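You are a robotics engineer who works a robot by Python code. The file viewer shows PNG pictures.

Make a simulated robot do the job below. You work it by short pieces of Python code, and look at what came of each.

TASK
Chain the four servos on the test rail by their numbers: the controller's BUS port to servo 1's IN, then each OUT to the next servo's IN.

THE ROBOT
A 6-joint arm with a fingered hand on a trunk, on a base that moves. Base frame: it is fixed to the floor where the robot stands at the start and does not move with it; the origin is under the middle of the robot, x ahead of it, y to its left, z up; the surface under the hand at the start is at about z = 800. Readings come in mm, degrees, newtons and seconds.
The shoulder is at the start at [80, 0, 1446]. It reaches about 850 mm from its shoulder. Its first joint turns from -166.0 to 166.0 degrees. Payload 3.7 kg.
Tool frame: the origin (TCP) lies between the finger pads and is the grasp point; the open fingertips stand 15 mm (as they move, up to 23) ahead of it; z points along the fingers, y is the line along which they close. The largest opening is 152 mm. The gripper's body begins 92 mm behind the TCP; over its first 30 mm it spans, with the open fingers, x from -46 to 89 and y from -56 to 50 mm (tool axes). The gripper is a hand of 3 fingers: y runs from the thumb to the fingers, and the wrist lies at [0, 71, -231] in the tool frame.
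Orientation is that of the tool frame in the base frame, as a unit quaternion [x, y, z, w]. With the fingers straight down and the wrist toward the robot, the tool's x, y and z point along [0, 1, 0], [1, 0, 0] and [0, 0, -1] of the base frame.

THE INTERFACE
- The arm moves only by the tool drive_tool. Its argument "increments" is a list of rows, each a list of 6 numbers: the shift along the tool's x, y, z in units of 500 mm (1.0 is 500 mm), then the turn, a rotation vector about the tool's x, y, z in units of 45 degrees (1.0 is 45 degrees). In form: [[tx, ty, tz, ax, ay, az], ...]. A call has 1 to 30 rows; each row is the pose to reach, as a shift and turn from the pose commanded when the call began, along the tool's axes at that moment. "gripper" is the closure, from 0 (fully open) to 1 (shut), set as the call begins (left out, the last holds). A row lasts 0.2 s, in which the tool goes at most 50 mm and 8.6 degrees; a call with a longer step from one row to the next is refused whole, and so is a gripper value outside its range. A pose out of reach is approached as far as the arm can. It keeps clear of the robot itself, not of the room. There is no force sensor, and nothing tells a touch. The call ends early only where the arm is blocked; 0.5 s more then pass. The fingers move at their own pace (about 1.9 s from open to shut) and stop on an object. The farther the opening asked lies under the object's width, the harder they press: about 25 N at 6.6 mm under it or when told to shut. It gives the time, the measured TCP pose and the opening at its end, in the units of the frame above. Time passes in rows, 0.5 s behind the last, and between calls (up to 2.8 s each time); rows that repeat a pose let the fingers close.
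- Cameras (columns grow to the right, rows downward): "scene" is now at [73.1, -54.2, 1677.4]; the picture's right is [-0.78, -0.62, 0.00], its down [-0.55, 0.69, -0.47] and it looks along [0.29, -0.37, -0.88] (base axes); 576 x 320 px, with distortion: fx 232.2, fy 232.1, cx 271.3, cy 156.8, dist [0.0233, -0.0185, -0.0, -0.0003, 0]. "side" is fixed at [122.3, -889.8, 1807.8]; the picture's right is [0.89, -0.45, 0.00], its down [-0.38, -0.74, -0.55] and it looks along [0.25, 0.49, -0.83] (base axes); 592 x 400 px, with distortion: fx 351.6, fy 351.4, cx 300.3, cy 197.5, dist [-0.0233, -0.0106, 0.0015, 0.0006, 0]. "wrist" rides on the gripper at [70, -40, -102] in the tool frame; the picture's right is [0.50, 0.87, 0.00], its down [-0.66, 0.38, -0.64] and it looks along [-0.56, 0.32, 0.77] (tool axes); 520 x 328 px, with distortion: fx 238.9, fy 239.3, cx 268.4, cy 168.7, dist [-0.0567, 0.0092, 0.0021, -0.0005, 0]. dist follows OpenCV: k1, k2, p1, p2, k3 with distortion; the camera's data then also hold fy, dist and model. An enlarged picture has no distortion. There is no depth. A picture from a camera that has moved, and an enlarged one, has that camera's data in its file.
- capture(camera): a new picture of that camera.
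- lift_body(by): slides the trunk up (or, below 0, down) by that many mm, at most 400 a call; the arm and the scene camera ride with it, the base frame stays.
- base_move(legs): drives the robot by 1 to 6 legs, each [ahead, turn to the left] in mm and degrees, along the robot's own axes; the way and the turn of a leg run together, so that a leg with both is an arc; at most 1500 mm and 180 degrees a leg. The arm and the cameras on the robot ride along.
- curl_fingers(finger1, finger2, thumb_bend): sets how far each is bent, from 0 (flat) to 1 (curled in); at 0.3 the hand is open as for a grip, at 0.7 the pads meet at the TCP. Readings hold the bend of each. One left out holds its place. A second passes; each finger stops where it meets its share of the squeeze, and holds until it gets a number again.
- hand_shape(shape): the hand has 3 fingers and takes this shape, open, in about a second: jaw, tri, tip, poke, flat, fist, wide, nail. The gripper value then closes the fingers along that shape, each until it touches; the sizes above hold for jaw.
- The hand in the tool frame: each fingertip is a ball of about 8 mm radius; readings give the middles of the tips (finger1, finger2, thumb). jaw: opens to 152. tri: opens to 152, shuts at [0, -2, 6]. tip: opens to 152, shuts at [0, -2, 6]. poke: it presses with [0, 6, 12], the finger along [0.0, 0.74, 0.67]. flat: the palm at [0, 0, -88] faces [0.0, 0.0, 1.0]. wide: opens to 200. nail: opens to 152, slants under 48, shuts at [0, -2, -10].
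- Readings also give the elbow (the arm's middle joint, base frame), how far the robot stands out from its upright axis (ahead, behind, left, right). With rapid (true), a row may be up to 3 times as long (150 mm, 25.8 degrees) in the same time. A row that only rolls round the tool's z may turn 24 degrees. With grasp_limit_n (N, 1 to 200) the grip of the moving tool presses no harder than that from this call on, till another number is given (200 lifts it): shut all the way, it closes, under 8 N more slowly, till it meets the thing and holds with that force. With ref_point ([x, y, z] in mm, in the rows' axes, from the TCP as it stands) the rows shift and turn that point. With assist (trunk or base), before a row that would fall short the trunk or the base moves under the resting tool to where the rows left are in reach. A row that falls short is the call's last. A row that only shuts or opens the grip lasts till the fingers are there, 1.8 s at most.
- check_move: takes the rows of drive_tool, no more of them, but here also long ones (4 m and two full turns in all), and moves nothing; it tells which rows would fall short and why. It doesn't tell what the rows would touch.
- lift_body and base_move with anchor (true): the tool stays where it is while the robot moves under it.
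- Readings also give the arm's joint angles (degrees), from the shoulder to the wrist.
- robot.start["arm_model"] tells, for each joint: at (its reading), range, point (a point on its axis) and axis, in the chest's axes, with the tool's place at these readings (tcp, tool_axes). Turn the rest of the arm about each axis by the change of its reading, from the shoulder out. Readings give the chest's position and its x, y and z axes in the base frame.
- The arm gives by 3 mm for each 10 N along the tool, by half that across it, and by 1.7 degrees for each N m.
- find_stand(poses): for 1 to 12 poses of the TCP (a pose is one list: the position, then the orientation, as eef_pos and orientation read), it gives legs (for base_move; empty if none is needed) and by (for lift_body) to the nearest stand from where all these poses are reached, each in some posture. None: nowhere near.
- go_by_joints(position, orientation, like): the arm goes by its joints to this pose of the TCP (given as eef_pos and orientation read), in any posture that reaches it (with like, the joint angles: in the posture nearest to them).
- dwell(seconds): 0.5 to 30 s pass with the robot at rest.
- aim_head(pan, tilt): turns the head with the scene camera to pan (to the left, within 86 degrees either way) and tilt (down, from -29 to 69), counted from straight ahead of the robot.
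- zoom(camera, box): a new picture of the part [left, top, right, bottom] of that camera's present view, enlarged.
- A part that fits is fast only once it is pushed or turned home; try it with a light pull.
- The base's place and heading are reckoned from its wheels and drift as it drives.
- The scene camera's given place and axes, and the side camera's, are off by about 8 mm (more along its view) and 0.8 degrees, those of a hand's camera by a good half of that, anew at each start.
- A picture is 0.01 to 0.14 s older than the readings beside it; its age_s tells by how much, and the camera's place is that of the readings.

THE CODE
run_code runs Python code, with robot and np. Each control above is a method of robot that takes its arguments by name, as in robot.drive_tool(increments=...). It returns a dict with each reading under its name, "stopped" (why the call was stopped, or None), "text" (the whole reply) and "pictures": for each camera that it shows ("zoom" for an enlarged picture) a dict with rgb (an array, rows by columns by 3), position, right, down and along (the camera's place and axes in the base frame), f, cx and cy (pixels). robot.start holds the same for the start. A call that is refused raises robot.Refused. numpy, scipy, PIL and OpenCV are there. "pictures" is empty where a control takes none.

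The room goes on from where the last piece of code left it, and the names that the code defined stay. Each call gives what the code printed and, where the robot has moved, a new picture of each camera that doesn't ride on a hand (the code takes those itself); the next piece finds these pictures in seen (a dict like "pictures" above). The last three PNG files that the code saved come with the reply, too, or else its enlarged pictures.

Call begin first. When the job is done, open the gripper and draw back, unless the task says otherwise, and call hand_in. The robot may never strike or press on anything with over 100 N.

Request:
begin()

```text
The code runs in /workdir/runs/start0.
time_s: 0.0
eef_pos: [538.2, 1.0, 923.8]
orientation: [0.707, 0.707, 0.0, 0.001]
opening: 151.6
shape: jaw
bend: [0.3, 0.3, 0.3]
fingertips: [[72.8, 41.6, 5.8], [-73.5, 42.5, 6.4], [-0.9, -84.3, 5.9]]
joint angles: [-0.2, 50.3, 0.0, 24.9, 0.1, -115.2, 0.2]
elbow: [365.2, 0.5, 1254.7]
trunk travel left (down, up): [-806.0, 34.0]
robot x, y, heading: [-1.2, 5.2, 0.3]
stands out: [660.0, 268.0, 304.0, 304.0]
chest position: [-0.0, 0.4, 1445.2]
chest axes: [[1.0, 0.0, 0.0], [0.0, 1.0, 0.0], [0.0, 0.0, 1.0]]
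head pan, tilt: [-51.6, 62.1]
at 0 s; pictures: scene, side
```

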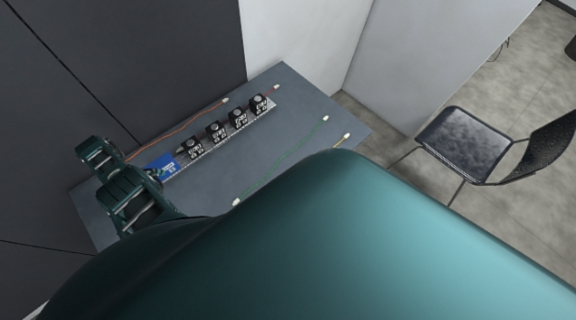

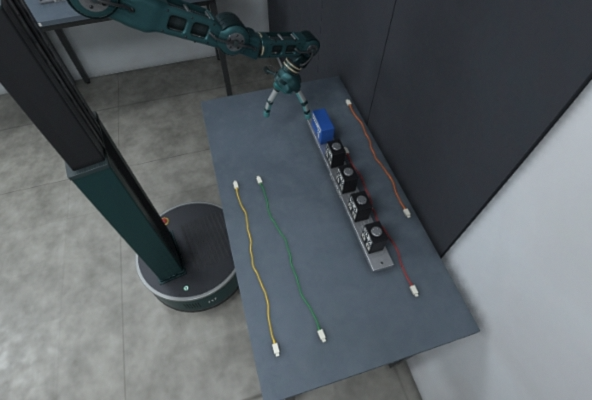

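```python
print(robot.start.keys())
for k,v in robot.start.items():
    if k not in('pictures',): print(k, v)
from PIL import Image
def save(p,name,scale=1):
    im=Image.fromarray(p['rgb'].astype('uint8'))
    if scale!=1: im=im.resize((int(im.width*scale),int(im.height*scale)),Image.LANCZOS)
    im.save(name)
r=robot.zoom(camera='side',box=[290,90,430,290]); print(r['pictures'].keys(), r['pictures']['zoom']['rgb'].shape); print(r['text']); save(r['pictures']['zoom'],'a.png')
r=robot.zoom(camera='scene',box=[140,80,290,190]); save(r['pictures']['zoom'],'b.png')
r=robot.capture(camera='wrist'); save(r['pictures']['wrist'],'c.png',2)
```

```text
dict_keys(['stopped', 'text', 'time_s', 'eef_pos', 'orientation', 'opening', 'shape', 'bend', 'fingertips', 'joint angles', 'elbow', 'trunk travel left (down, up)', 'robot x, y, heading', 'stands out', 'chest position', 'chest axes', 'head pan, tilt', 'pictures', 'arm_model'])
stopped None
text time_s: 0.0
eef_pos: [538.2, 1.0, 923.8]
orientation: [0.707, 0.707, 0.0, 0.001]
opening: 151.6
shape: jaw
bend: [0.3, 0.3, 0.3]
fingertips: [[72.8, 41.6, 5.8], [-73.5, 42.5, 6.4], [-0.9, -84.3, 5.9]]
joint angles: [-0.2, 50.3, 0.0, 24.9, 0.1, -115.2, 0.2]
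elbow: [365.2, 0.5, 1254.7]
trunk travel left (down, up): [-806.0, 34.0]
robot x, y, heading: [-1.2, 5.2, 0.3]
stands out: [660.0, 268.0, 304.0, 304.0]
chest position: [-0.0, 0.4, 1445.2]
chest axes: [[1.0, 0.0, 0.0], [0.0, 1.0, 0.0], [0.0, 0.0, 1.0]]
head pan, tilt: [-51.6, 62.1]
time_s 0.0
eef_pos [538.2, 1.0, 923.8]
orientation [0.707, 0.707, 0.0, 0.001]
opening 151.6
shape jaw
bend [0.3, 0.3, 0.3]
fingertips [[72.8, 41.6, 5.8], [-73.5, 42.5, 6.4], [-0.9, -84.3, 5.9]]
joint angles [-0.2, 50.3, 0.0, 24.9, 0.1, -115.2, 0.2]
elbow [365.2, 0.5, 1254.7]
trunk travel left (down, up) [-806.0, 34.0]
robot x, y, heading [-1.2, 5.2, 0.3]
stands out [660.0, 268.0, 304.0, 304.0]
chest position [-0.0, 0.4, 1445.2]
chest axes [[1.0, 0.0, 0.0], [0.0, 1.0, 0.0], [0.0, 0.0, 1.0]]
head pan, tilt [-51.6, 62.1]
arm_model {'at': [-0.18, 50.25, 0.0, 24.91, 0.12, -115.17, 0.19], 'range': [[-164.0, 164.0], [-66.0, 124.0], [0.0, 0.0], [2.0, 147.0], [-164.0, 164.0], [-115.0, 55.0], [-172.0, 172.0]], 'point': [[79.9, 0.0, 98.3], [79.9, 0.0, 0.1], [158.7, 0.2, -65.4], [364.8, 0.9, -191.2], [436.8, 1.1, -246.5], [608.8, 1.6, -292.1], [563.8, 1.6, -345.7]], 'axis': [[0.0, 0.0, -1.0], [0.0031, -1.0, 0.0], [0.0, 0.0, 0.0], [0.0031, -1.0, 0.0], [0.9667, 0.003, -0.2559], [0.0026, -1.0, -0.0021], [-0.6427, 0.0, -0.7661]], 'slides': [False, False, False, False, False, False, False], 'tcp': [538.1, 1.6, -522.6], 'tool_axes': [[0.0, 1.0, -0.0001], [1.0, 0.0, 0.0001], [0.0001, -0.0001, -1.0]]}
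dict_keys(['zoom']) (399, 592, 3)
1.98 times; it has an f, cx and cy of its own
at 0 s; pictures: a.png, b.png, c.png
```

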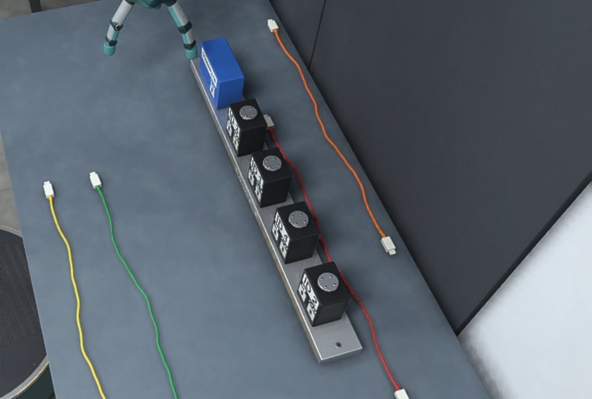

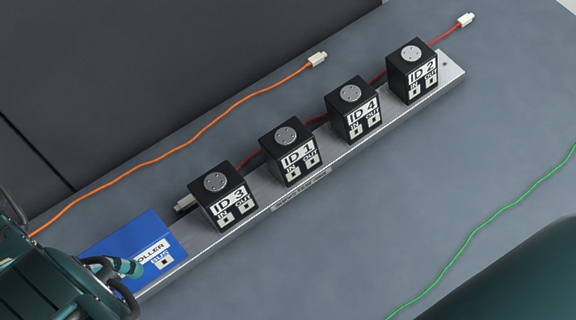

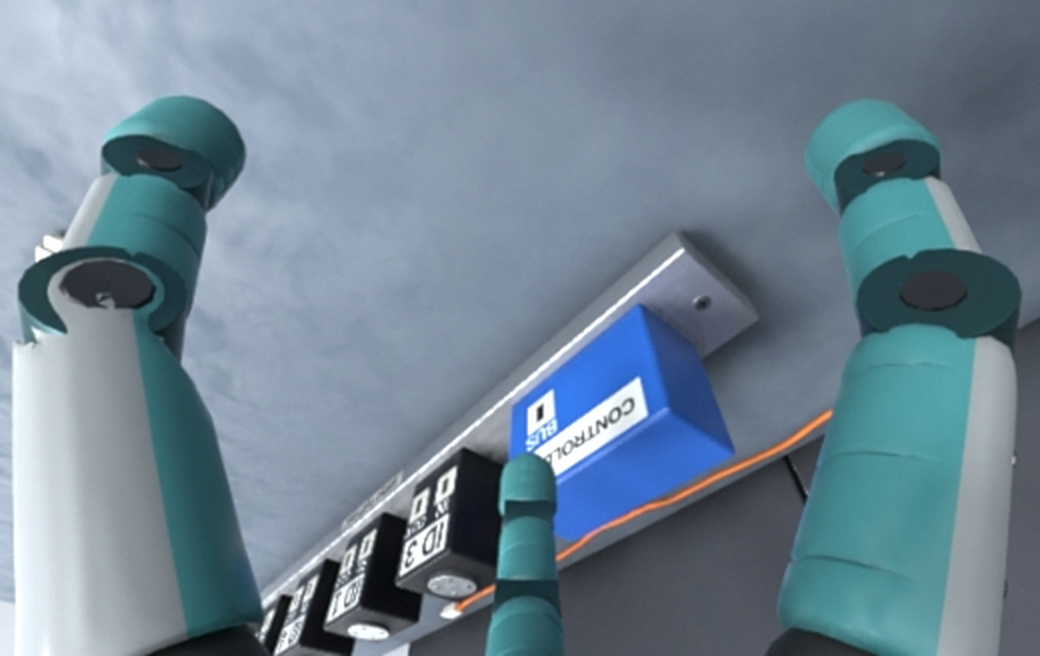

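```python
r=robot.zoom(camera='scene',box=[165,125,225,165]); save(r['pictures']['zoom'],'a.png',2)
r=robot.zoom(camera='scene',box=[215,90,285,135]); save(r['pictures']['zoom'],'b.png',2)
r=robot.zoom(camera='side',box=[255,315,345,370]); save(r['pictures']['zoom'],'c.png',2)
print({k:v for k,v in r['pictures']['zoom'].items() if k!='rgb'})
```

```text
{'position': array([ 122.3, -889.8, 1807.8]), 'right': array([ 0.8915, -0.4529,  0.    ]), 'down': array([-0.3782, -0.7445, -0.5502]), 'along': array([ 0.2492,  0.4905, -0.835 ]), 'f': 2300.4, 'cx': 298.2, 'cy': -753.0, 'age_s': 0.032}
at 0 s; pictures: a.png, b.png, c.png
```

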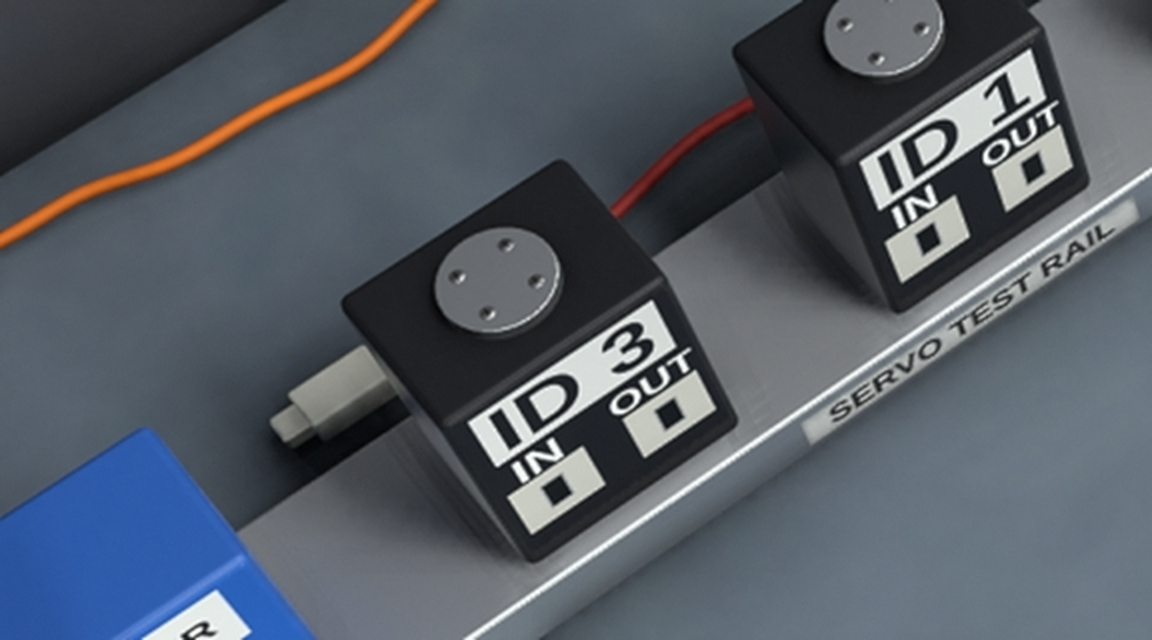

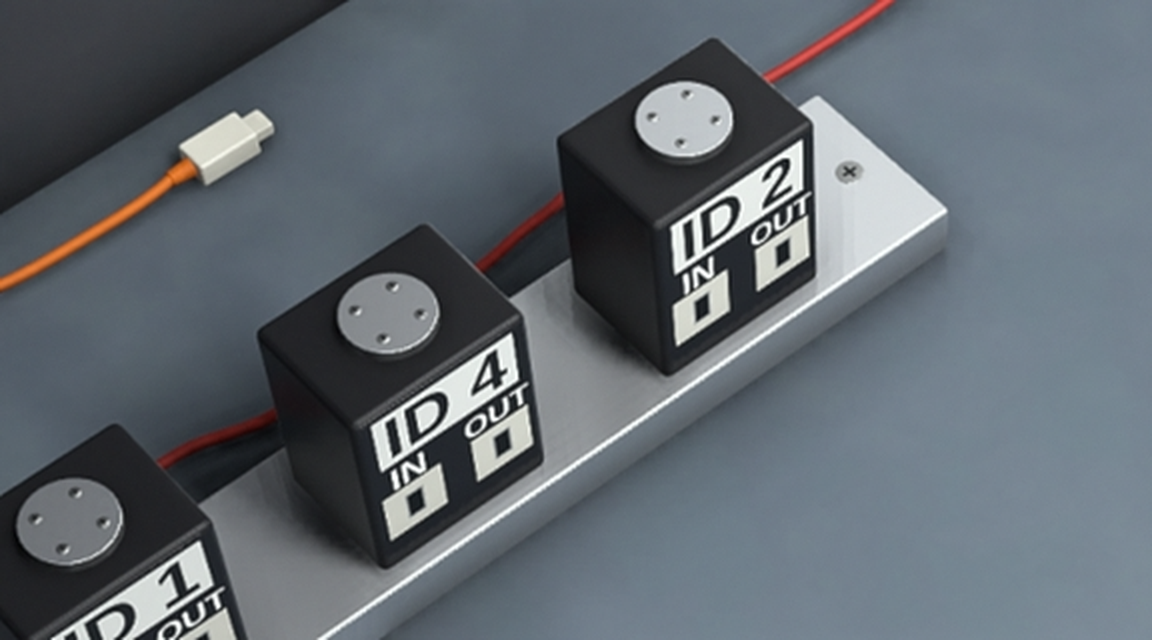

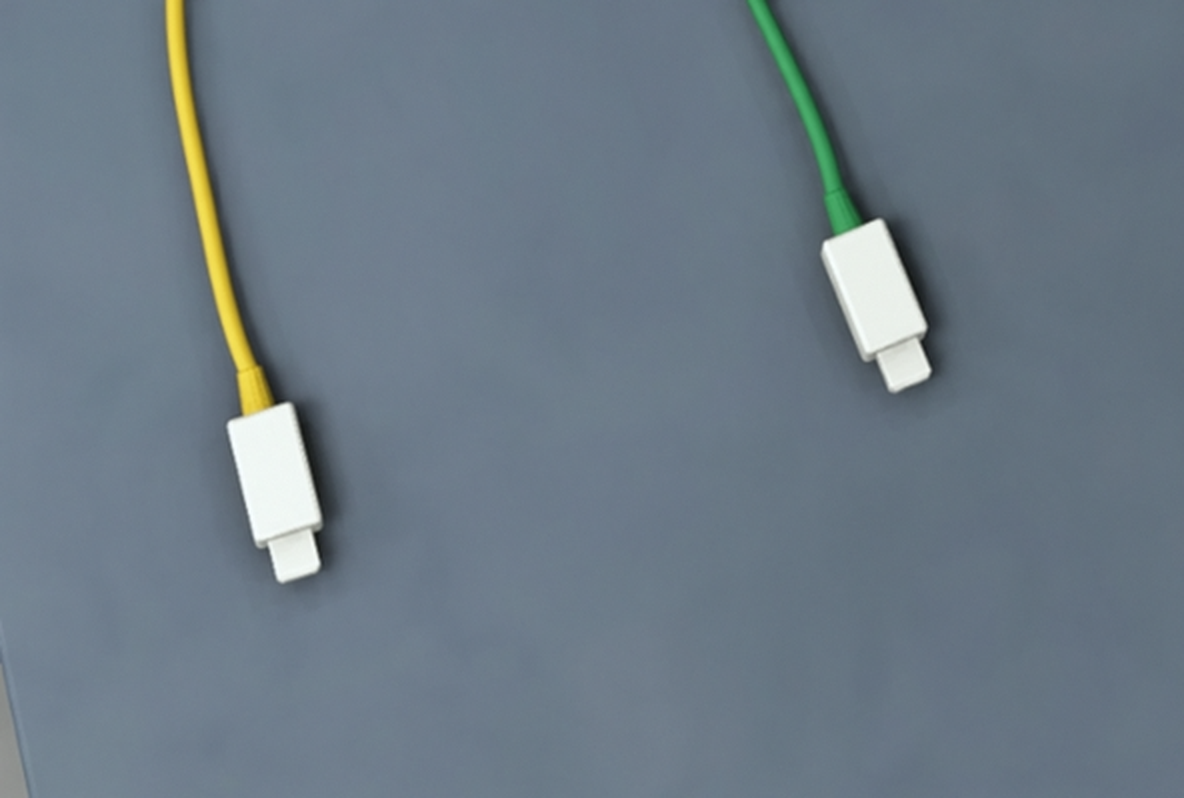

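```python
import cv2
from scipy.spatial.transform import Rotation as Rot
np.set_printoptions(precision=2,suppress=True,linewidth=150)
def K(p):
    return np.array([[p['f'],0,p['cx']],[0,p.get('fy',p['f']),p['cy']],[0,0,1.]])
def D(p):
    d=p.get('dist',None)
    return np.zeros(5) if d is None else np.array(d,float)
def Rc(p): return np.array([p['right'],p['down'],p['along']],float).T
def ray(p,uv):
    x=cv2.undistortPoints(np.array([[uv]],float),K(p),D(p))[0,0]
    d=Rc(p)@np.array([x[0],x[1],1.]); return np.array(p['position'],float),d/np.linalg.norm(d)
def onz(p,uv,z):
    o,d=ray(p,uv); return o+d*(z-o[2])/d[2]
def onplane(p,uv,pt,n):
    o,d=ray(p,uv); return o+d*((np.array(pt)-o)@n)/(d@n)
def proj(p,X):
    X=np.atleast_2d(np.array(X,float)); Y=(X-p['position'])@Rc(p)
    uv,_=cv2.projectPoints(Y,np.zeros(3),np.zeros(3),K(p),D(p)); return uv[:,0].squeeze()
def tri(obs):
    A=np.zeros((3,3));b=np.zeros(3);rs=[]
    for p,uv in obs:
        o,d=ray(p,uv);M=np.eye(3)-np.outer(d,d);A+=M;b+=M@o;rs.append((o,M))
    X=np.linalg.solve(A,b); return X,[round(float(np.linalg.norm(M@(X-o))),2) for o,M in rs]
S=robot.capture(camera='side')['pictures']['side']; C=robot.capture(camera='scene')['pictures']['scene']
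print({k:v for k,v in S.items() if k!='rgb'})
for n,uv in dict(y1=(236,185),y2=(276,350),g1=(259,180),g2=(321,336),o1=(349,102),o2=(407,213),r1=(346,150),r2=(415,291),t1=(203,101),t2=(339,78),t3=(479,331),t4=(262,398),railA=(373,271),railB=(394,265)).items():
    print(n,onz(S,uv,805))
for n,uv in dict(y2=(346,136),g1=(236,202),g2=(325,118),o2=(225,100),r2=(276,87),t3=(282,61),t4=(373,132)).items():
    print(n,onz(C,uv,805))
save(S,'a.png',2); save(C,'b.png',2)
```

```text
{'position': array([ 122.3, -889.8, 1807.8]), 'right': array([ 0.89, -0.45,  0.  ]), 'down': array([-0.38, -0.74, -0.55]), 'along': array([ 0.25,  0.49, -0.83]), 'f': 351.6, 'cx': 300.3, 'cy': 197.5, 'fy': 351.4, 'dist': array([-0.02, -0.01,  0.  ,  0.  ,  0.  ]), 'model': 'radial', 'age_s': 0.032}
y1 [ 244.6 -151.9  805. ]
y2 [ 143.41 -705.12  805.  ]
g1 [ 325.03 -168.52  805.  ]
g2 [ 267.49 -728.04  805.  ]
o1 [819.37  33.48 805.  ]
o2 [ 709.95 -516.28  805.  ]
r1 [ 671.33 -187.84  805.  ]
r2 [ 571.77 -742.95  805.  ]
t1 [277.4  317.27 805.  ]
t2 [861.39 187.11 805.  ]
t3 [ 660.88 -915.6   805.  ]
t4 [  64.72 -791.67  805.  ]
railA [ 496.51 -635.5   805.  ]
railB [ 564.04 -648.39  805.  ]
y2 [ 164.96 -705.82  805.  ]
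g1 [ 344.63 -177.99  805.  ]
g2 [ 291.69 -732.65  805.  ]
o2 [ 732.21 -522.37  805.  ]
r2 [ 589.87 -744.32  805.  ]
t3 [ 680.46 -913.83  805.  ]
t4 [  80.98 -799.43  805.  ]
at 0 s; pictures: a.png, b.png
```

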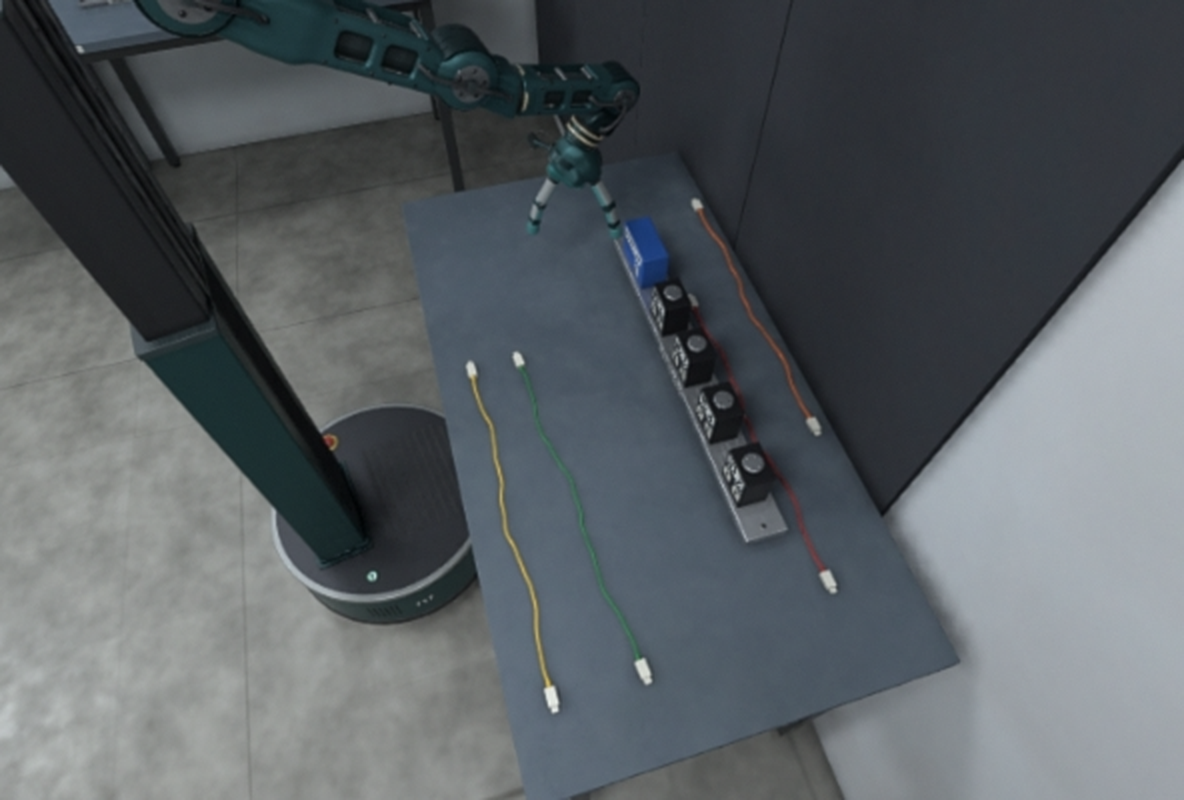

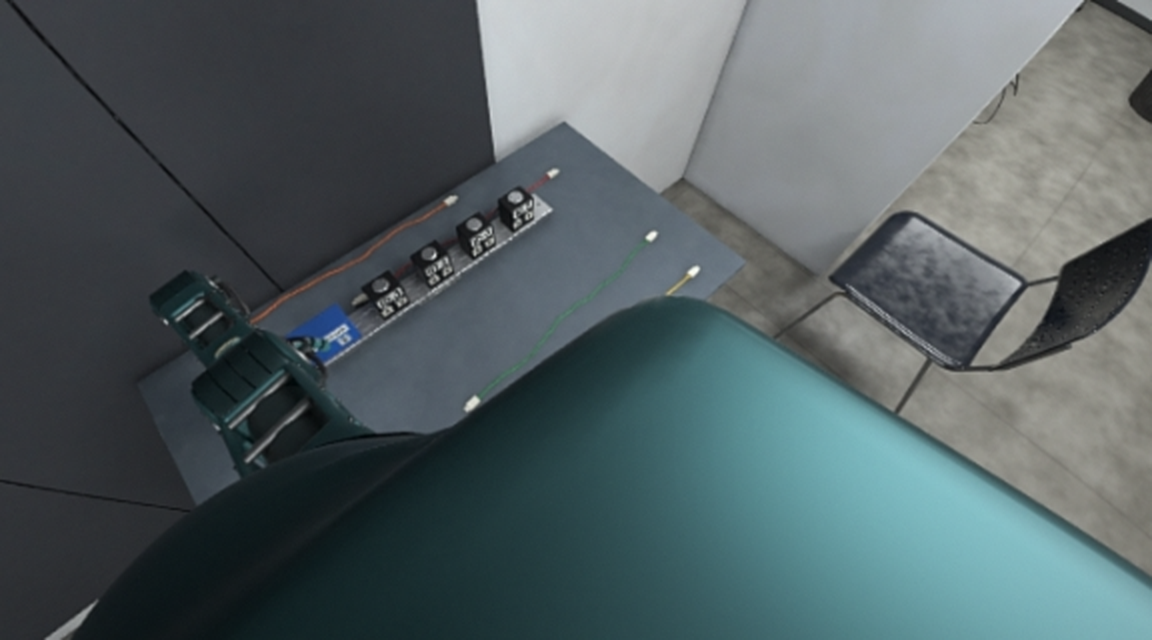

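```python
from scipy.optimize import least_squares
AM=robot.start['arm_model']
Q0=np.array(AM['at']);PT=np.array(AM['point']);AX=np.array(AM['axis']);RG=np.array(AM['range'])
T0p=np.array(AM['tcp']);T0R=np.array(AM['tool_axes']).T
JI=[0,1,3,4,5,6]
def fk(q,pts=False):
    R=np.eye(3);t=np.zeros(3);P=[]
    for i in JI:
        P.append(R@PT[i]+t)
        Ri=Rot.from_rotvec(AX[i]/np.linalg.norm(AX[i])*np.radians(q[i]-Q0[i])).as_matrix()
        t=t+R@(PT[i]-Ri@PT[i]);R=R@Ri
    if pts: return R@T0p+t,R@T0R,np.array(P)
    return R@T0p+t,R@T0R
ST={'r':robot.start}
def upd(r):
    ST['r']=r
    if r.get('stopped'): print('STOPPED:',r['stopped'])
    return r
def pose():
    r=ST['r'];return np.array(r['eef_pos'],float),Rot.from_quat(r['orientation']).as_matrix()
def chest():
    r=ST['r'];return np.array(r['chest position'],float),np.array(r['chest axes'],float).T
def ik(p,R,q0=None,ch=None):
    c,Rch=ch if ch is not None else chest()
    pl=Rch.T@(np.array(p)-c);Rl=Rch.T@R
    q0=np.array(ST['r']['joint angles'] if q0 is None else q0,float)
    def f(x):
        q=np.zeros(7);q[JI]=x;a,B=fk(q)
        return np.r_[a-pl,Rot.from_matrix(B@Rl.T).as_rotvec()*200]
    lo,hi=RG[JI,0],RG[JI,1]
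    s=least_squares(f,np.clip(q0[JI],lo+.1,hi-.1),bounds=(lo,hi),max_nfev=60)
    q=np.zeros(7);q[JI]=s.x
    return q,float(np.linalg.norm(s.fun))
def rz(a): return Rot.from_euler('z',a,degrees=True).as_matrix()
def rax(ax,a): ax=np.array(ax,float);return Rot.from_rotvec(ax/np.linalg.norm(ax)*np.radians(a)).as_matrix()
RD=np.array([[0,1,0],[1,0,0],[0,0,-1.]]).T
def rows_to(p,R,mm=30,deg=6,p0=None,R0=None):
    if p0 is None: p0,R0=pose()
    d=R0.T@(np.array(p)-p0);rv=np.degrees(Rot.from_matrix(R0.T@R).as_rotvec())
    n=max(1,int(np.ceil(max(np.linalg.norm(d)/mm,np.linalg.norm(rv)/deg))))
    return [list(np.r_[d*k/n/500,rv*k/n/45]) for k in range(1,n+1)]
def show(r=None):
    r=r or ST['r'];print('t',r['time_s'],'pos',r['eef_pos'],'q',r['orientation'],'open',r['opening'],'J',r['joint angles'],'chest',r['chest position'])
U=np.array([np.cos(np.radians(-10.6)),np.sin(np.radians(-10.6)),0]);V=np.array([-U[1],U[0],0]);Z=np.array([0,0,1.])
# candidate view: tool yawed so that camera looks along U, tilted forward
for yaw in (30,50):
  for tilt in (15,30,40):
    R=rax(V,-tilt)@rz(yaw)@RD
    p=np.array([520,-130,890.])
    q,e=ik(p,R); print(yaw,tilt,q,round(e,1),'look',R@np.array([-.56,.32,.77]),'cam',p+R@np.array([70,-40,-102]))
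print(robot.check_move(increments=rows_to([520,-130,900],rax(V,-30)@rz(50)@RD))['text'])
```

```text
30 15 [  10.75   27.06    0.     63.87  -25.94 -106.65  -41.38] 0.0 look [ 0.73 -0.36 -0.59] cam [426.95 -85.   968.87]
30 30 [ 10.77  15.31   0.    80.4  -24.96 -97.4  -36.9 ] 0.0 look [ 0.86 -0.38 -0.36] cam [410.23 -81.87 940.37]
30 40 [ 10.79   8.61   0.    86.42 -24.73 -87.7  -32.44] 0.0 look [ 0.9  -0.39 -0.2 ] cam [403.37 -80.59 919.33]
50 15 [  8.68  23.41   0.    68.93 -34.29 -99.14 -57.55] 0.0 look [ 0.81 -0.15 -0.58] cam [ 417.42 -111.3   967.66]
50 30 [  8.37  12.47   0.    82.43 -34.33 -89.01 -50.31] 0.0 look [ 0.93 -0.17 -0.34] cam [ 401.15 -108.25  938.02]
50 40 [  8.13   6.26   0.    86.82 -35.46 -79.44 -43.36] 0.0 look [ 0.97 -0.18 -0.18] cam [ 394.76 -107.06  916.31]
would fall short: row 1, 2, 3, 4, 5, 6, 7, 8, 9, 10 (row 1: joint 5 at its end (1 is at the shoulder); short by 11.0 mm and 5.0 degrees; another posture of the arm reaches the last pose; with assist the robot looks for a place from which the rows are in reach)
fingertips at the last pose, as now bent (base frame): [[500.0, -52.0, 872.0], [595.0, -143.0, 936.0], [474.0, -195.0, 873.0]]
at 0 s; pictures: scene, side
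```

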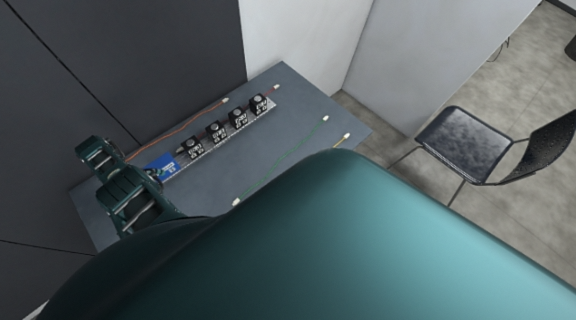

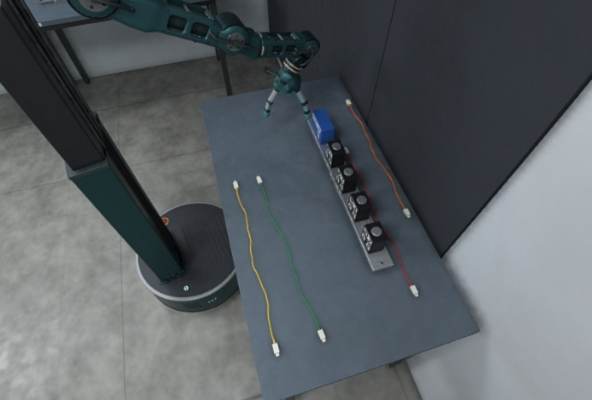

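```python
def pathcheck(p,R,n=8,p0=None,R0=None,q=None,verbose=False):
    if p0 is None: p0,R0=pose()
    rv=Rot.from_matrix(R0.T@R).as_rotvec();worst=0
    for k in range(1,n+1):
        q,e=ik(p0+(np.array(p)-p0)*k/n,R0@Rot.from_rotvec(rv*k/n).as_matrix(),q);worst=max(worst,e)
        if verbose: print(q,round(e,1))
    return worst,q
def go(p,R=None,mm=30,deg=6,hold=0,check=True,**kw):
    if R is None: R=pose()[1]
    if check:
        w,q=pathcheck(p,R)
        if w>1.5: raise Exception(f'path not reachable {w:.1f} {q}')
    rows=rows_to(p,R,mm,deg); 
    if len(rows)>30:
        p0,R0=pose();rv=Rot.from_matrix(R0.T@R).as_rotvec()
        go((p0+np.array(p))/2,R0@Rot.from_rotvec(rv/2).as_matrix(),mm,deg,check=False,**kw)
        return go(p,R,mm,deg,hold,check=False)
    rows+= [rows[-1]]*min(hold,30-len(rows))
    r=upd(robot.drive_tool(increments=rows,**kw))
    a,B=pose(); e=a-np.array(p); ea=np.degrees(Rot.from_matrix(B@R.T).as_rotvec())
    if np.linalg.norm(e)>3 or np.linalg.norm(ea)>1.5: print('pose err',e,ea); print(r['text'][:300])
    return r
def cap(cam='wrist'):
    p=robot.capture(camera=cam)['pictures'][cam];p['tool']=pose();return p
def zoom(cam,box):
    p=robot.zoom(camera=cam,box=[int(round(b)) for b in box])['pictures']['zoom'];p['tool']=pose();return p
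r=go([540,-30,945],rax(V,-20)@RD); show(); print(r['text'])
r=go([490,-130,905],rax(V,-30)@rz(50)@RD); show()
W1=cap();save(W1,'a.png',2);print({k:v for k,v in W1.items() if k!='rgb'})
```

```text
Traceback (most recent call last):
  File "code5", line 27, in <module>
    r=go([540,-30,945],rax(V,-20)@RD); show(); print(r['text'])
  File "code5", line 12, in go
    if w>1.5: raise Exception(f'path not reachable {w:.1f} {q}')
              ^^^^^^^^^^^^^^^^^^^^^^^^^^^^^^^^^^^^^^^^^^^^^^^^^^
Exception: path not reachable 33.8 [   1.95   25.43    0.     74.27   -4.64 -115.     -2.29]
at 0 s; pictures: none, as the robot has not moved
```

```python
def fkw(q,ch=None):
    c,Rch=ch if ch is not None else chest();a,B=fk(q);return c+Rch@a,Rch@B
def jpath(q1,n=None):
    q0=np.array(ST['r']['joint angles'],float)
    for n in ([n] if n else range(2,120)):
        P=[fkw(q0+(q1-q0)*k/n) for k in range(n+1)]
        ok=all(np.linalg.norm(P[k+1][0]-P[k][0])<30 and np.degrees(Rot.from_matrix(P[k][1].T@P[k+1][1]).magnitude())<6 for k in range(n))
        if ok:break
    return P[1:]
def tips(p,R): return p+np.array(ST['r']['fingertips'])@R.T
def follow(P,**kw):
    for i in range(0,len(P),30):
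        p0,R0=pose()
        rows=[list(np.r_[R0.T@(p-p0)/500,np.degrees(Rot.from_matrix(R0.T@R).as_rotvec())/45]) for p,R in P[i:i+30]]
        r=upd(robot.drive_tool(increments=rows,**kw))
        a,B=pose(); e=a-P[min(i+29,len(P)-1)][0]
        if np.linalg.norm(e)>4: print('err',e,r['text'][:300]);return r
    return r
Rv=rax(V,-30)@rz(50)@RD
q1,e=ik([480,-130,915],Rv);P=jpath(q1)
for p,R in P: print(p,tips(p,R).ravel())
```

```text
[545.6   -9.88 909.47] [582.44  65.61 906.61 593.38 -80.28 906.39 462.23 -16.52 897.36]
[550.37 -22.02 898.67] [581.87  55.9  897.72 603.13 -88.85 899.45 468.71 -34.63 880.92]
[552.61 -34.29 890.55] [578.32  45.73 890.42 609.95 -97.01 895.68 473.41 -53.09 867.85]
[552.27 -46.6  885.05] [ 571.9    35.12  884.65  613.73 -104.7   894.85  476.17  -71.75  858.24]
[549.34 -58.91 882.11] [ 562.74   24.05  880.37  614.4  -111.85  896.74  476.91  -90.49  852.14]
[543.84 -71.15 881.66] [ 551.     12.49  877.58  611.94 -118.42  901.09  475.52 -109.17  849.58]
[535.81 -83.28 883.64] [ 536.85    0.44  876.32  606.39 -124.4   907.67  471.93 -127.65  850.58]
[525.32 -95.26 888.  ] [ 520.46  -12.13  876.64  597.84 -129.81  916.24  466.09 -145.78  855.12]
[ 512.46 -107.06  894.7 ] [ 502.    -25.22  878.68  586.41 -134.69  926.59  457.95 -163.43  863.17]
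[ 497.32 -118.65  903.7 ] [ 481.63  -38.83  882.57  572.27 -139.12  938.53  447.51 -180.45  874.68]
[ 480. -130.  915.] [ 459.49  -52.93  888.48  555.59 -143.18  951.91  434.75 -196.7   889.59]
at 0 s; pictures: none, as the robot has not moved
```

```python
upd(robot.lift_body(by=30));show()
q1,e=ik([480,-130,945],Rv);P=jpath(q1)
print(min(tips(p,R)[1,2] for p,R in P))
r=follow(P);show();print(r['text'])
W1=cap();save(W1,'a.png',2);print({k:v for k,v in W1.items() if k!='rgb'})
```

```text
t 1.1 pos [537.7, 2.2, 951.8] q [0.707, 0.707, 0.0, 0.001] open 151.6 J [-0.2, 50.2, 0.0, 25.0, 0.1, -115.2, 0.2] chest [0.3, 1.0, 1476.8]
925.4648429216345
t 3.8 pos [479.7, -132.2, 944.2] q [0.33, 0.908, 0.042, 0.253] open 151.6 J [9.7, 5.8, 0.0, 96.6, -34.4, -94.6, -55.7] chest [0.1, 1.2, 1476.8]
time_s: 3.8
eef_pos: [479.7, -132.2, 944.2]
orientation: [0.33, 0.908, 0.042, 0.253]
opening: 151.6
shape: jaw
bend: [0.3, 0.3, 0.3]
fingertips: [[72.8, 41.6, 5.8], [-73.5, 42.5, 6.4], [-0.9, -84.3, 5.9]]
joint angles: [9.7, 5.8, 0.0, 96.6, -34.4, -94.6, -55.7]
elbow: [147.4, -12.0, 1140.2]
joints allow a turn about the tool's z of: [240.0, -90.0]
trunk travel left (down, up): [-836.0, 4.0]
robot x, y, heading: [-1.2, 5.2, 0.3]
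stands out: [567.0, 268.0, 304.0, 304.0]
chest position: [0.1, 1.2, 1476.8]
chest axes: [[1.0, 0.0, -0.0002], [0.0, 1.0, -0.0001], [0.0002, 0.0001, 1.0]]
head pan, tilt: [-51.6, 62.1]
{'position': array([ 361. , -111.3,  992.7]), 'right': array([ 0.18,  0.98, -0.01]), 'down': array([ 0.34, -0.06,  0.94]), 'along': array([ 0.92, -0.17, -0.34]), 'f': 238.9, 'cx': 268.4, 'cy': 168.7, 'fy': 239.3, 'dist': array([-0.06,  0.01,  0.  , -0.  ,  0.  ]), 'model': 'radial', 'age_s': 0.028, 'tool': (array([ 479.7, -132.2,  944.2]), array([[-0.65,  0.58,  0.49],
       [ 0.62,  0.78, -0.09],
       [-0.43,  0.24, -0.87]]))}
at 4 s; pictures: scene, side, a.png
```

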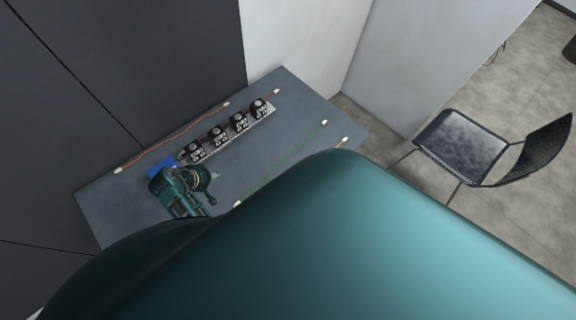

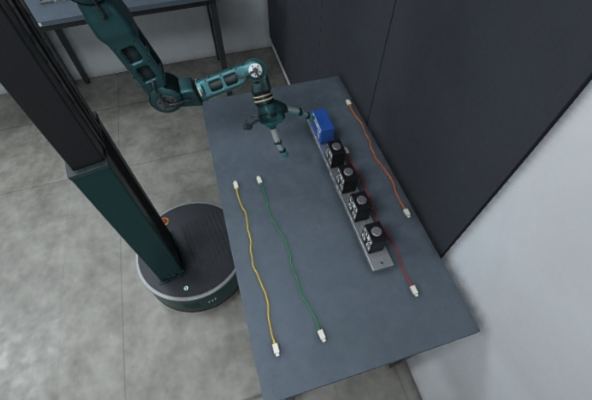

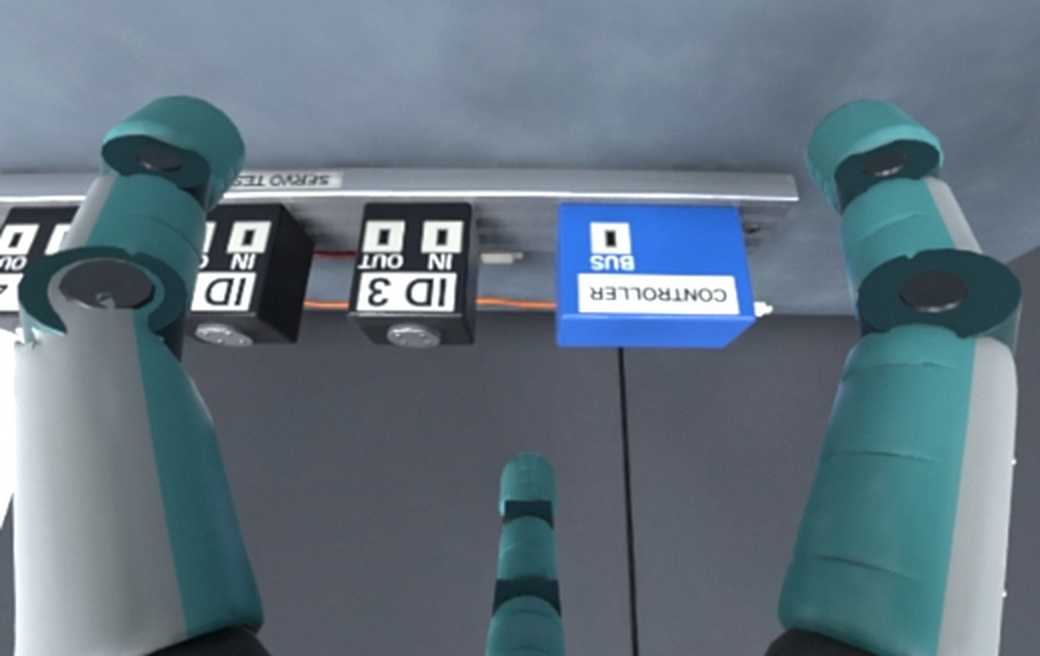

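```python
def savef(p,name,scale=1):
    im=Image.fromarray(p['rgb'].astype('uint8')[::-1,::-1])
    if scale!=1: im=im.resize((int(im.width*scale),int(im.height*scale)),Image.LANCZOS)
    im.save(name)
Z1=zoom('wrist',[170,95,280,165]);savef(Z1,'a.png',2)
go([520,-160,895],Rv);show()
W2=cap();save(W2,'b.png',2)
```

```text
pose err [1.2 2.8 1.6] [ 0.03 -0.47  0.05]
time_s: 4.8
eef_pos: [521.2, -157.2, 896.6]
orientation: [0.33, 0.907, 0.044, 0.259]
opening: 151.6
shape: jaw
bend: [0.3, 0.3, 0.3]
fingertips: [[72.8, 41.6, 5.8], [-73.5, 42.5, 6.4], [-0.9, -84.3, 5.9]]
joint angles: [12.5, 13.7, 0.0, 75.4, -34.0, -81.6, -50.3]
elbow: [190.9, -24.8, 1154.5]
joints
t 4.8 pos [521.2, -157.2, 896.6] q [0.33, 0.907, 0.044, 0.259] open 151.6 J [12.5, 13.7, 0.0, 75.4, -34.0, -81.6, -50.3] chest [-0.2, 0.9, 1476.8]
at 5 s; pictures: scene, side, a.png, b.png
```

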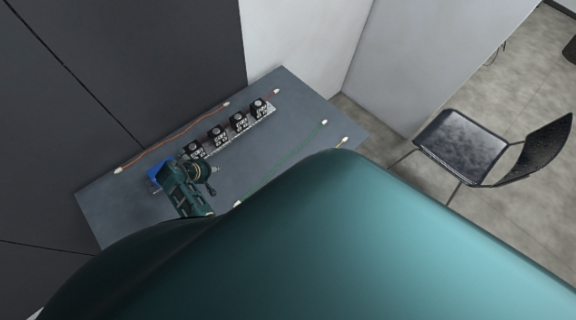

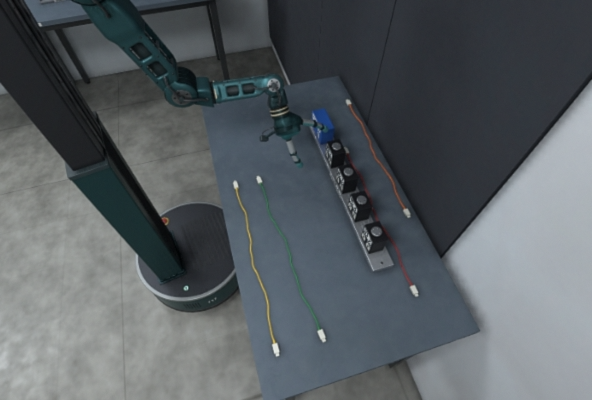

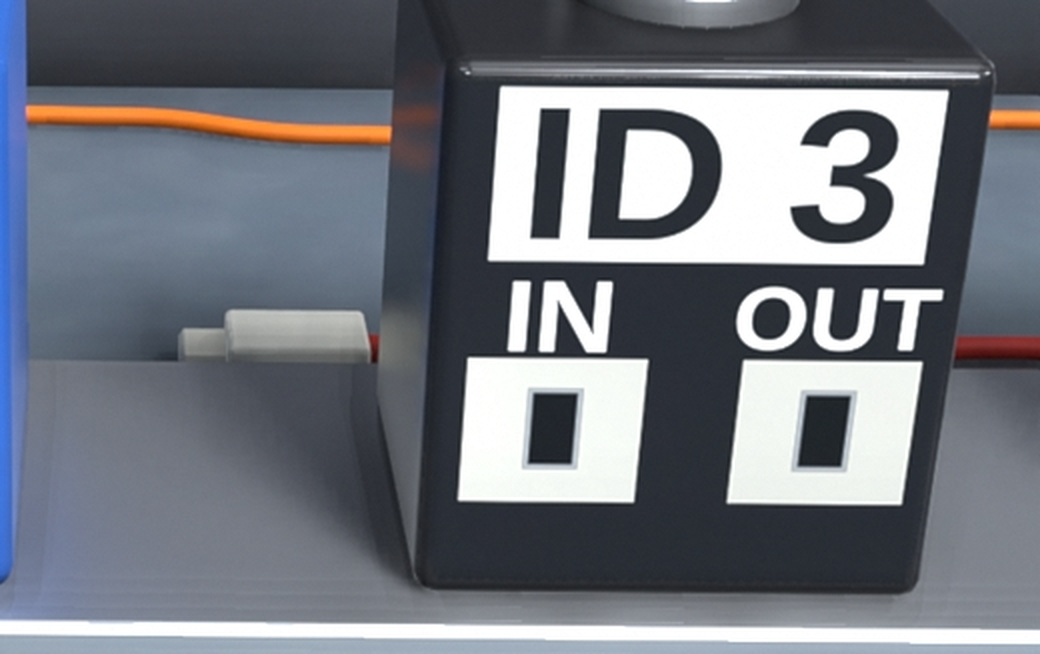

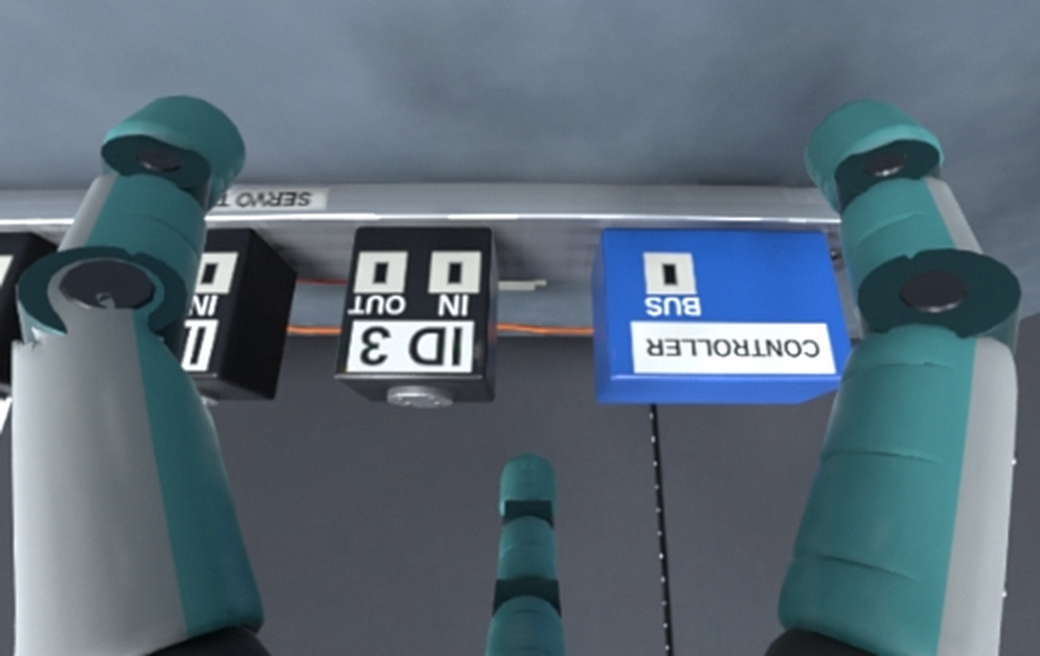

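```python
Z2=zoom('wrist',[160,105,280,180]);savef(Z2,'a.png',2)
def quad(p,seed,bright=True,thr=None):
    g=cv2.cvtColor(p['rgb'].astype('uint8'),cv2.COLOR_RGB2GRAY).astype(float)
    g=cv2.GaussianBlur(g,(0,0),0.7)
    if thr is None: thr=130
    m=((g>thr) if bright else (g<thr)).astype('uint8')
    n,lab=cv2.connectedComponents(m,connectivity=4);l=lab[int(seed[1]),int(seed[0])]
    if l==0: return None
    cs,_=cv2.findContours((lab==l).astype('uint8'),cv2.RETR_EXTERNAL,cv2.CHAIN_APPROX_NONE);c=cs[0]
    for eps in np.linspace(.01,.1,20):
        a=cv2.approxPolyDP(cv2.convexHull(c),eps*cv2.arcLength(c,True),True)[:,0].astype(float)
        if len(a)==4:break
    if len(a)!=4: return None
    from scipy.ndimage import map_coordinates
    L=[]
    for i in range(4):
        A,B=a[i],a[(i+1)%4];t=(B-A)/np.linalg.norm(B-A);nn=np.array([t[1],-t[0]])
        pts=[]
        for s in np.linspace(.2,.8,20):
            x=A+(B-A)*s;ks=np.arange(-3.5,3.6,.25);pr=map_coordinates(g,[x[1]+ks*nn[1],x[0]+ks*nn[0]],order=1)
            d=np.abs(np.diff(pr));km=(ks[1:]+ks[:-1])/2;w=np.clip(d-d.max()*.4,0,None);pts.append(x+nn*(w@km)/max(w.sum(),1e-9))
        v=cv2.fitLine(np.array(pts,np.float32),cv2.DIST_HUBER,0.3,.01,.01).ravel();L.append(np.cross([v[2],v[3],1],[v[2]+v[0],v[3]+v[1],1]))
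    c=np.array([np.cross(L[i-1],L[i]) for i in range(4)]);c=c[:,:2]/c[:,2:]
    m=c.mean(0);ang=np.arctan2(*(c-m).T[::-1]);return c[np.argsort(ang)]
def unf(p,uv,s=2): h,w=p['rgb'].shape[:2];return (w-1-uv[0]/s,h-1-uv[1]/s)
q1a=quad(Z1,unf(Z1,(490,430)));q1b=quad(Z1,unf(Z1,(550,430)),False,80);print(q1a,q1b)
print(proj(Z2,tri([(Z1,q1a.mean(0)),(W2,(227.5,136))])[0]))
```

```text
[[202.45  75.05]
 [290.7   75.83]
 [285.67 147.85]
 [195.25 146.9 ]] [[233.79  94.31]
 [255.63  94.61]
 [252.63 130.04]
 [230.55 129.76]]
[292.95 138.42]
at 5 s; pictures: a.png
```

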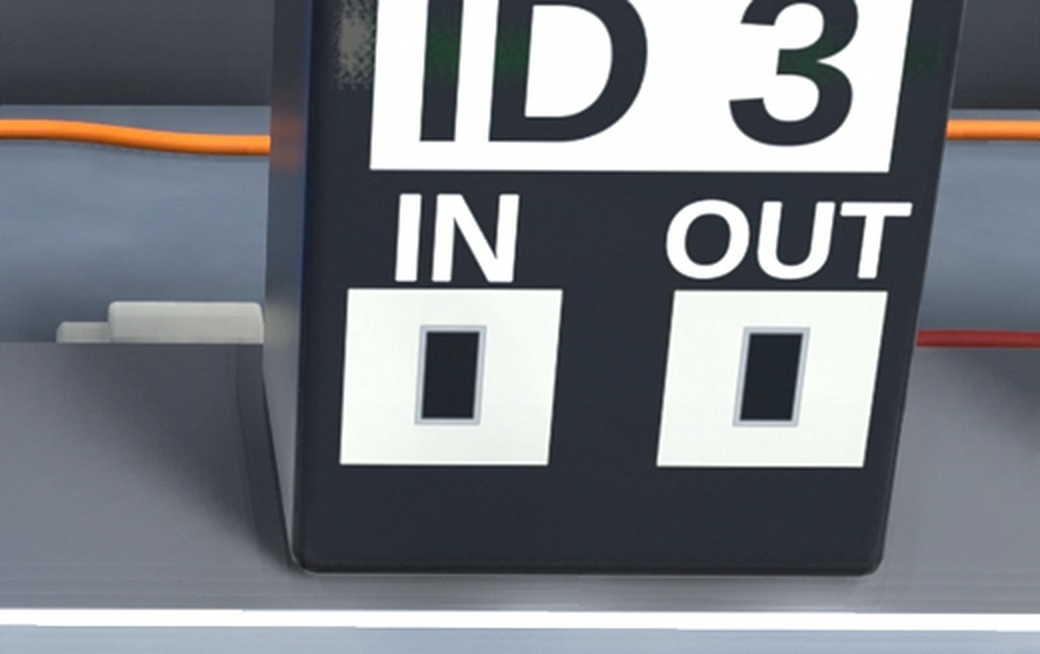

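```python
def uvz(X): X=np.array(X);return np.stack([X@U,X@V,X@Z],-1)
for s1,s2,b1,b2 in [((490,430),(380,380),(550,430),(450,380)),((760,430),(700,380),(825,430),(770,380))]:
    a=quad(Z1,unf(Z1,s1));b=quad(Z2,unf(Z2,s2))
    X=[tri([(Z1,a[i]),(Z2,b[i])]) for i in range(4)];print([(uvz(x),e) for x,e in X])
    c=np.mean([x for x,e in X],0)
    print('frame',uvz([onplane(Z2,x,c,U) for x in b]))
    print('slot',uvz([onplane(Z2,x,c,U) for x in quad(Z2,unf(Z2,b2),False,80)]))
print('table z at rail foot',uvz(onplane(W2,(260,91),c-U*10,U)))
r=zoom('side',[300,318,340,352]);save(r,'a.png',2)
r=zoom('side',[222,165,275,200]);save(r,'b.png',2)
r=zoom('scene',[222,192,250,212]);save(r,'c.png',2)
```

```text
[(array([ 617.41, -108.23,  830.91]), [0.4, 0.4]), (array([615.18, -85.18, 832.22]), [0.46, 0.46]), (array([615.59, -85.25, 852.95]), [0.45, 0.45]), (array([ 616.69, -108.01,  852.41]), [0.39, 0.39])]
frame [[ 616.22 -107.56  831.48]
 [ 616.22  -84.92  831.37]
 [ 616.22  -84.92  852.46]
 [ 616.22 -107.51  852.54]]
slot [[616.22 -99.11 837.08]
 [616.22 -93.51 837.09]
 [616.22 -93.48 847.52]
 [616.22 -99.07 847.5 ]]
[(array([ 620.62, -143.94,  828.94]), [0.27, 0.27]), (array([ 619.91, -120.89,  829.32]), [0.36, 0.36]), (array([ 618.2 , -120.31,  851.55]), [0.34, 0.34]), (array([ 619.36, -143.38,  851.03]), [0.27, 0.27])]
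frame [[ 619.52 -143.19  829.63]
 [ 619.52 -120.4   829.5 ]
 [ 619.52 -120.35  850.91]
 [ 619.52 -143.15  851.  ]]
slot [[ 619.52 -134.66  835.32]
 [ 619.52 -129.    835.33]
 [ 619.52 -128.95  845.92]
 [ 619.52 -134.65  845.91]]
table z at rail foot [609.52 -66.78 796.89]
at 5 s; pictures: a.png, b.png, c.png
```

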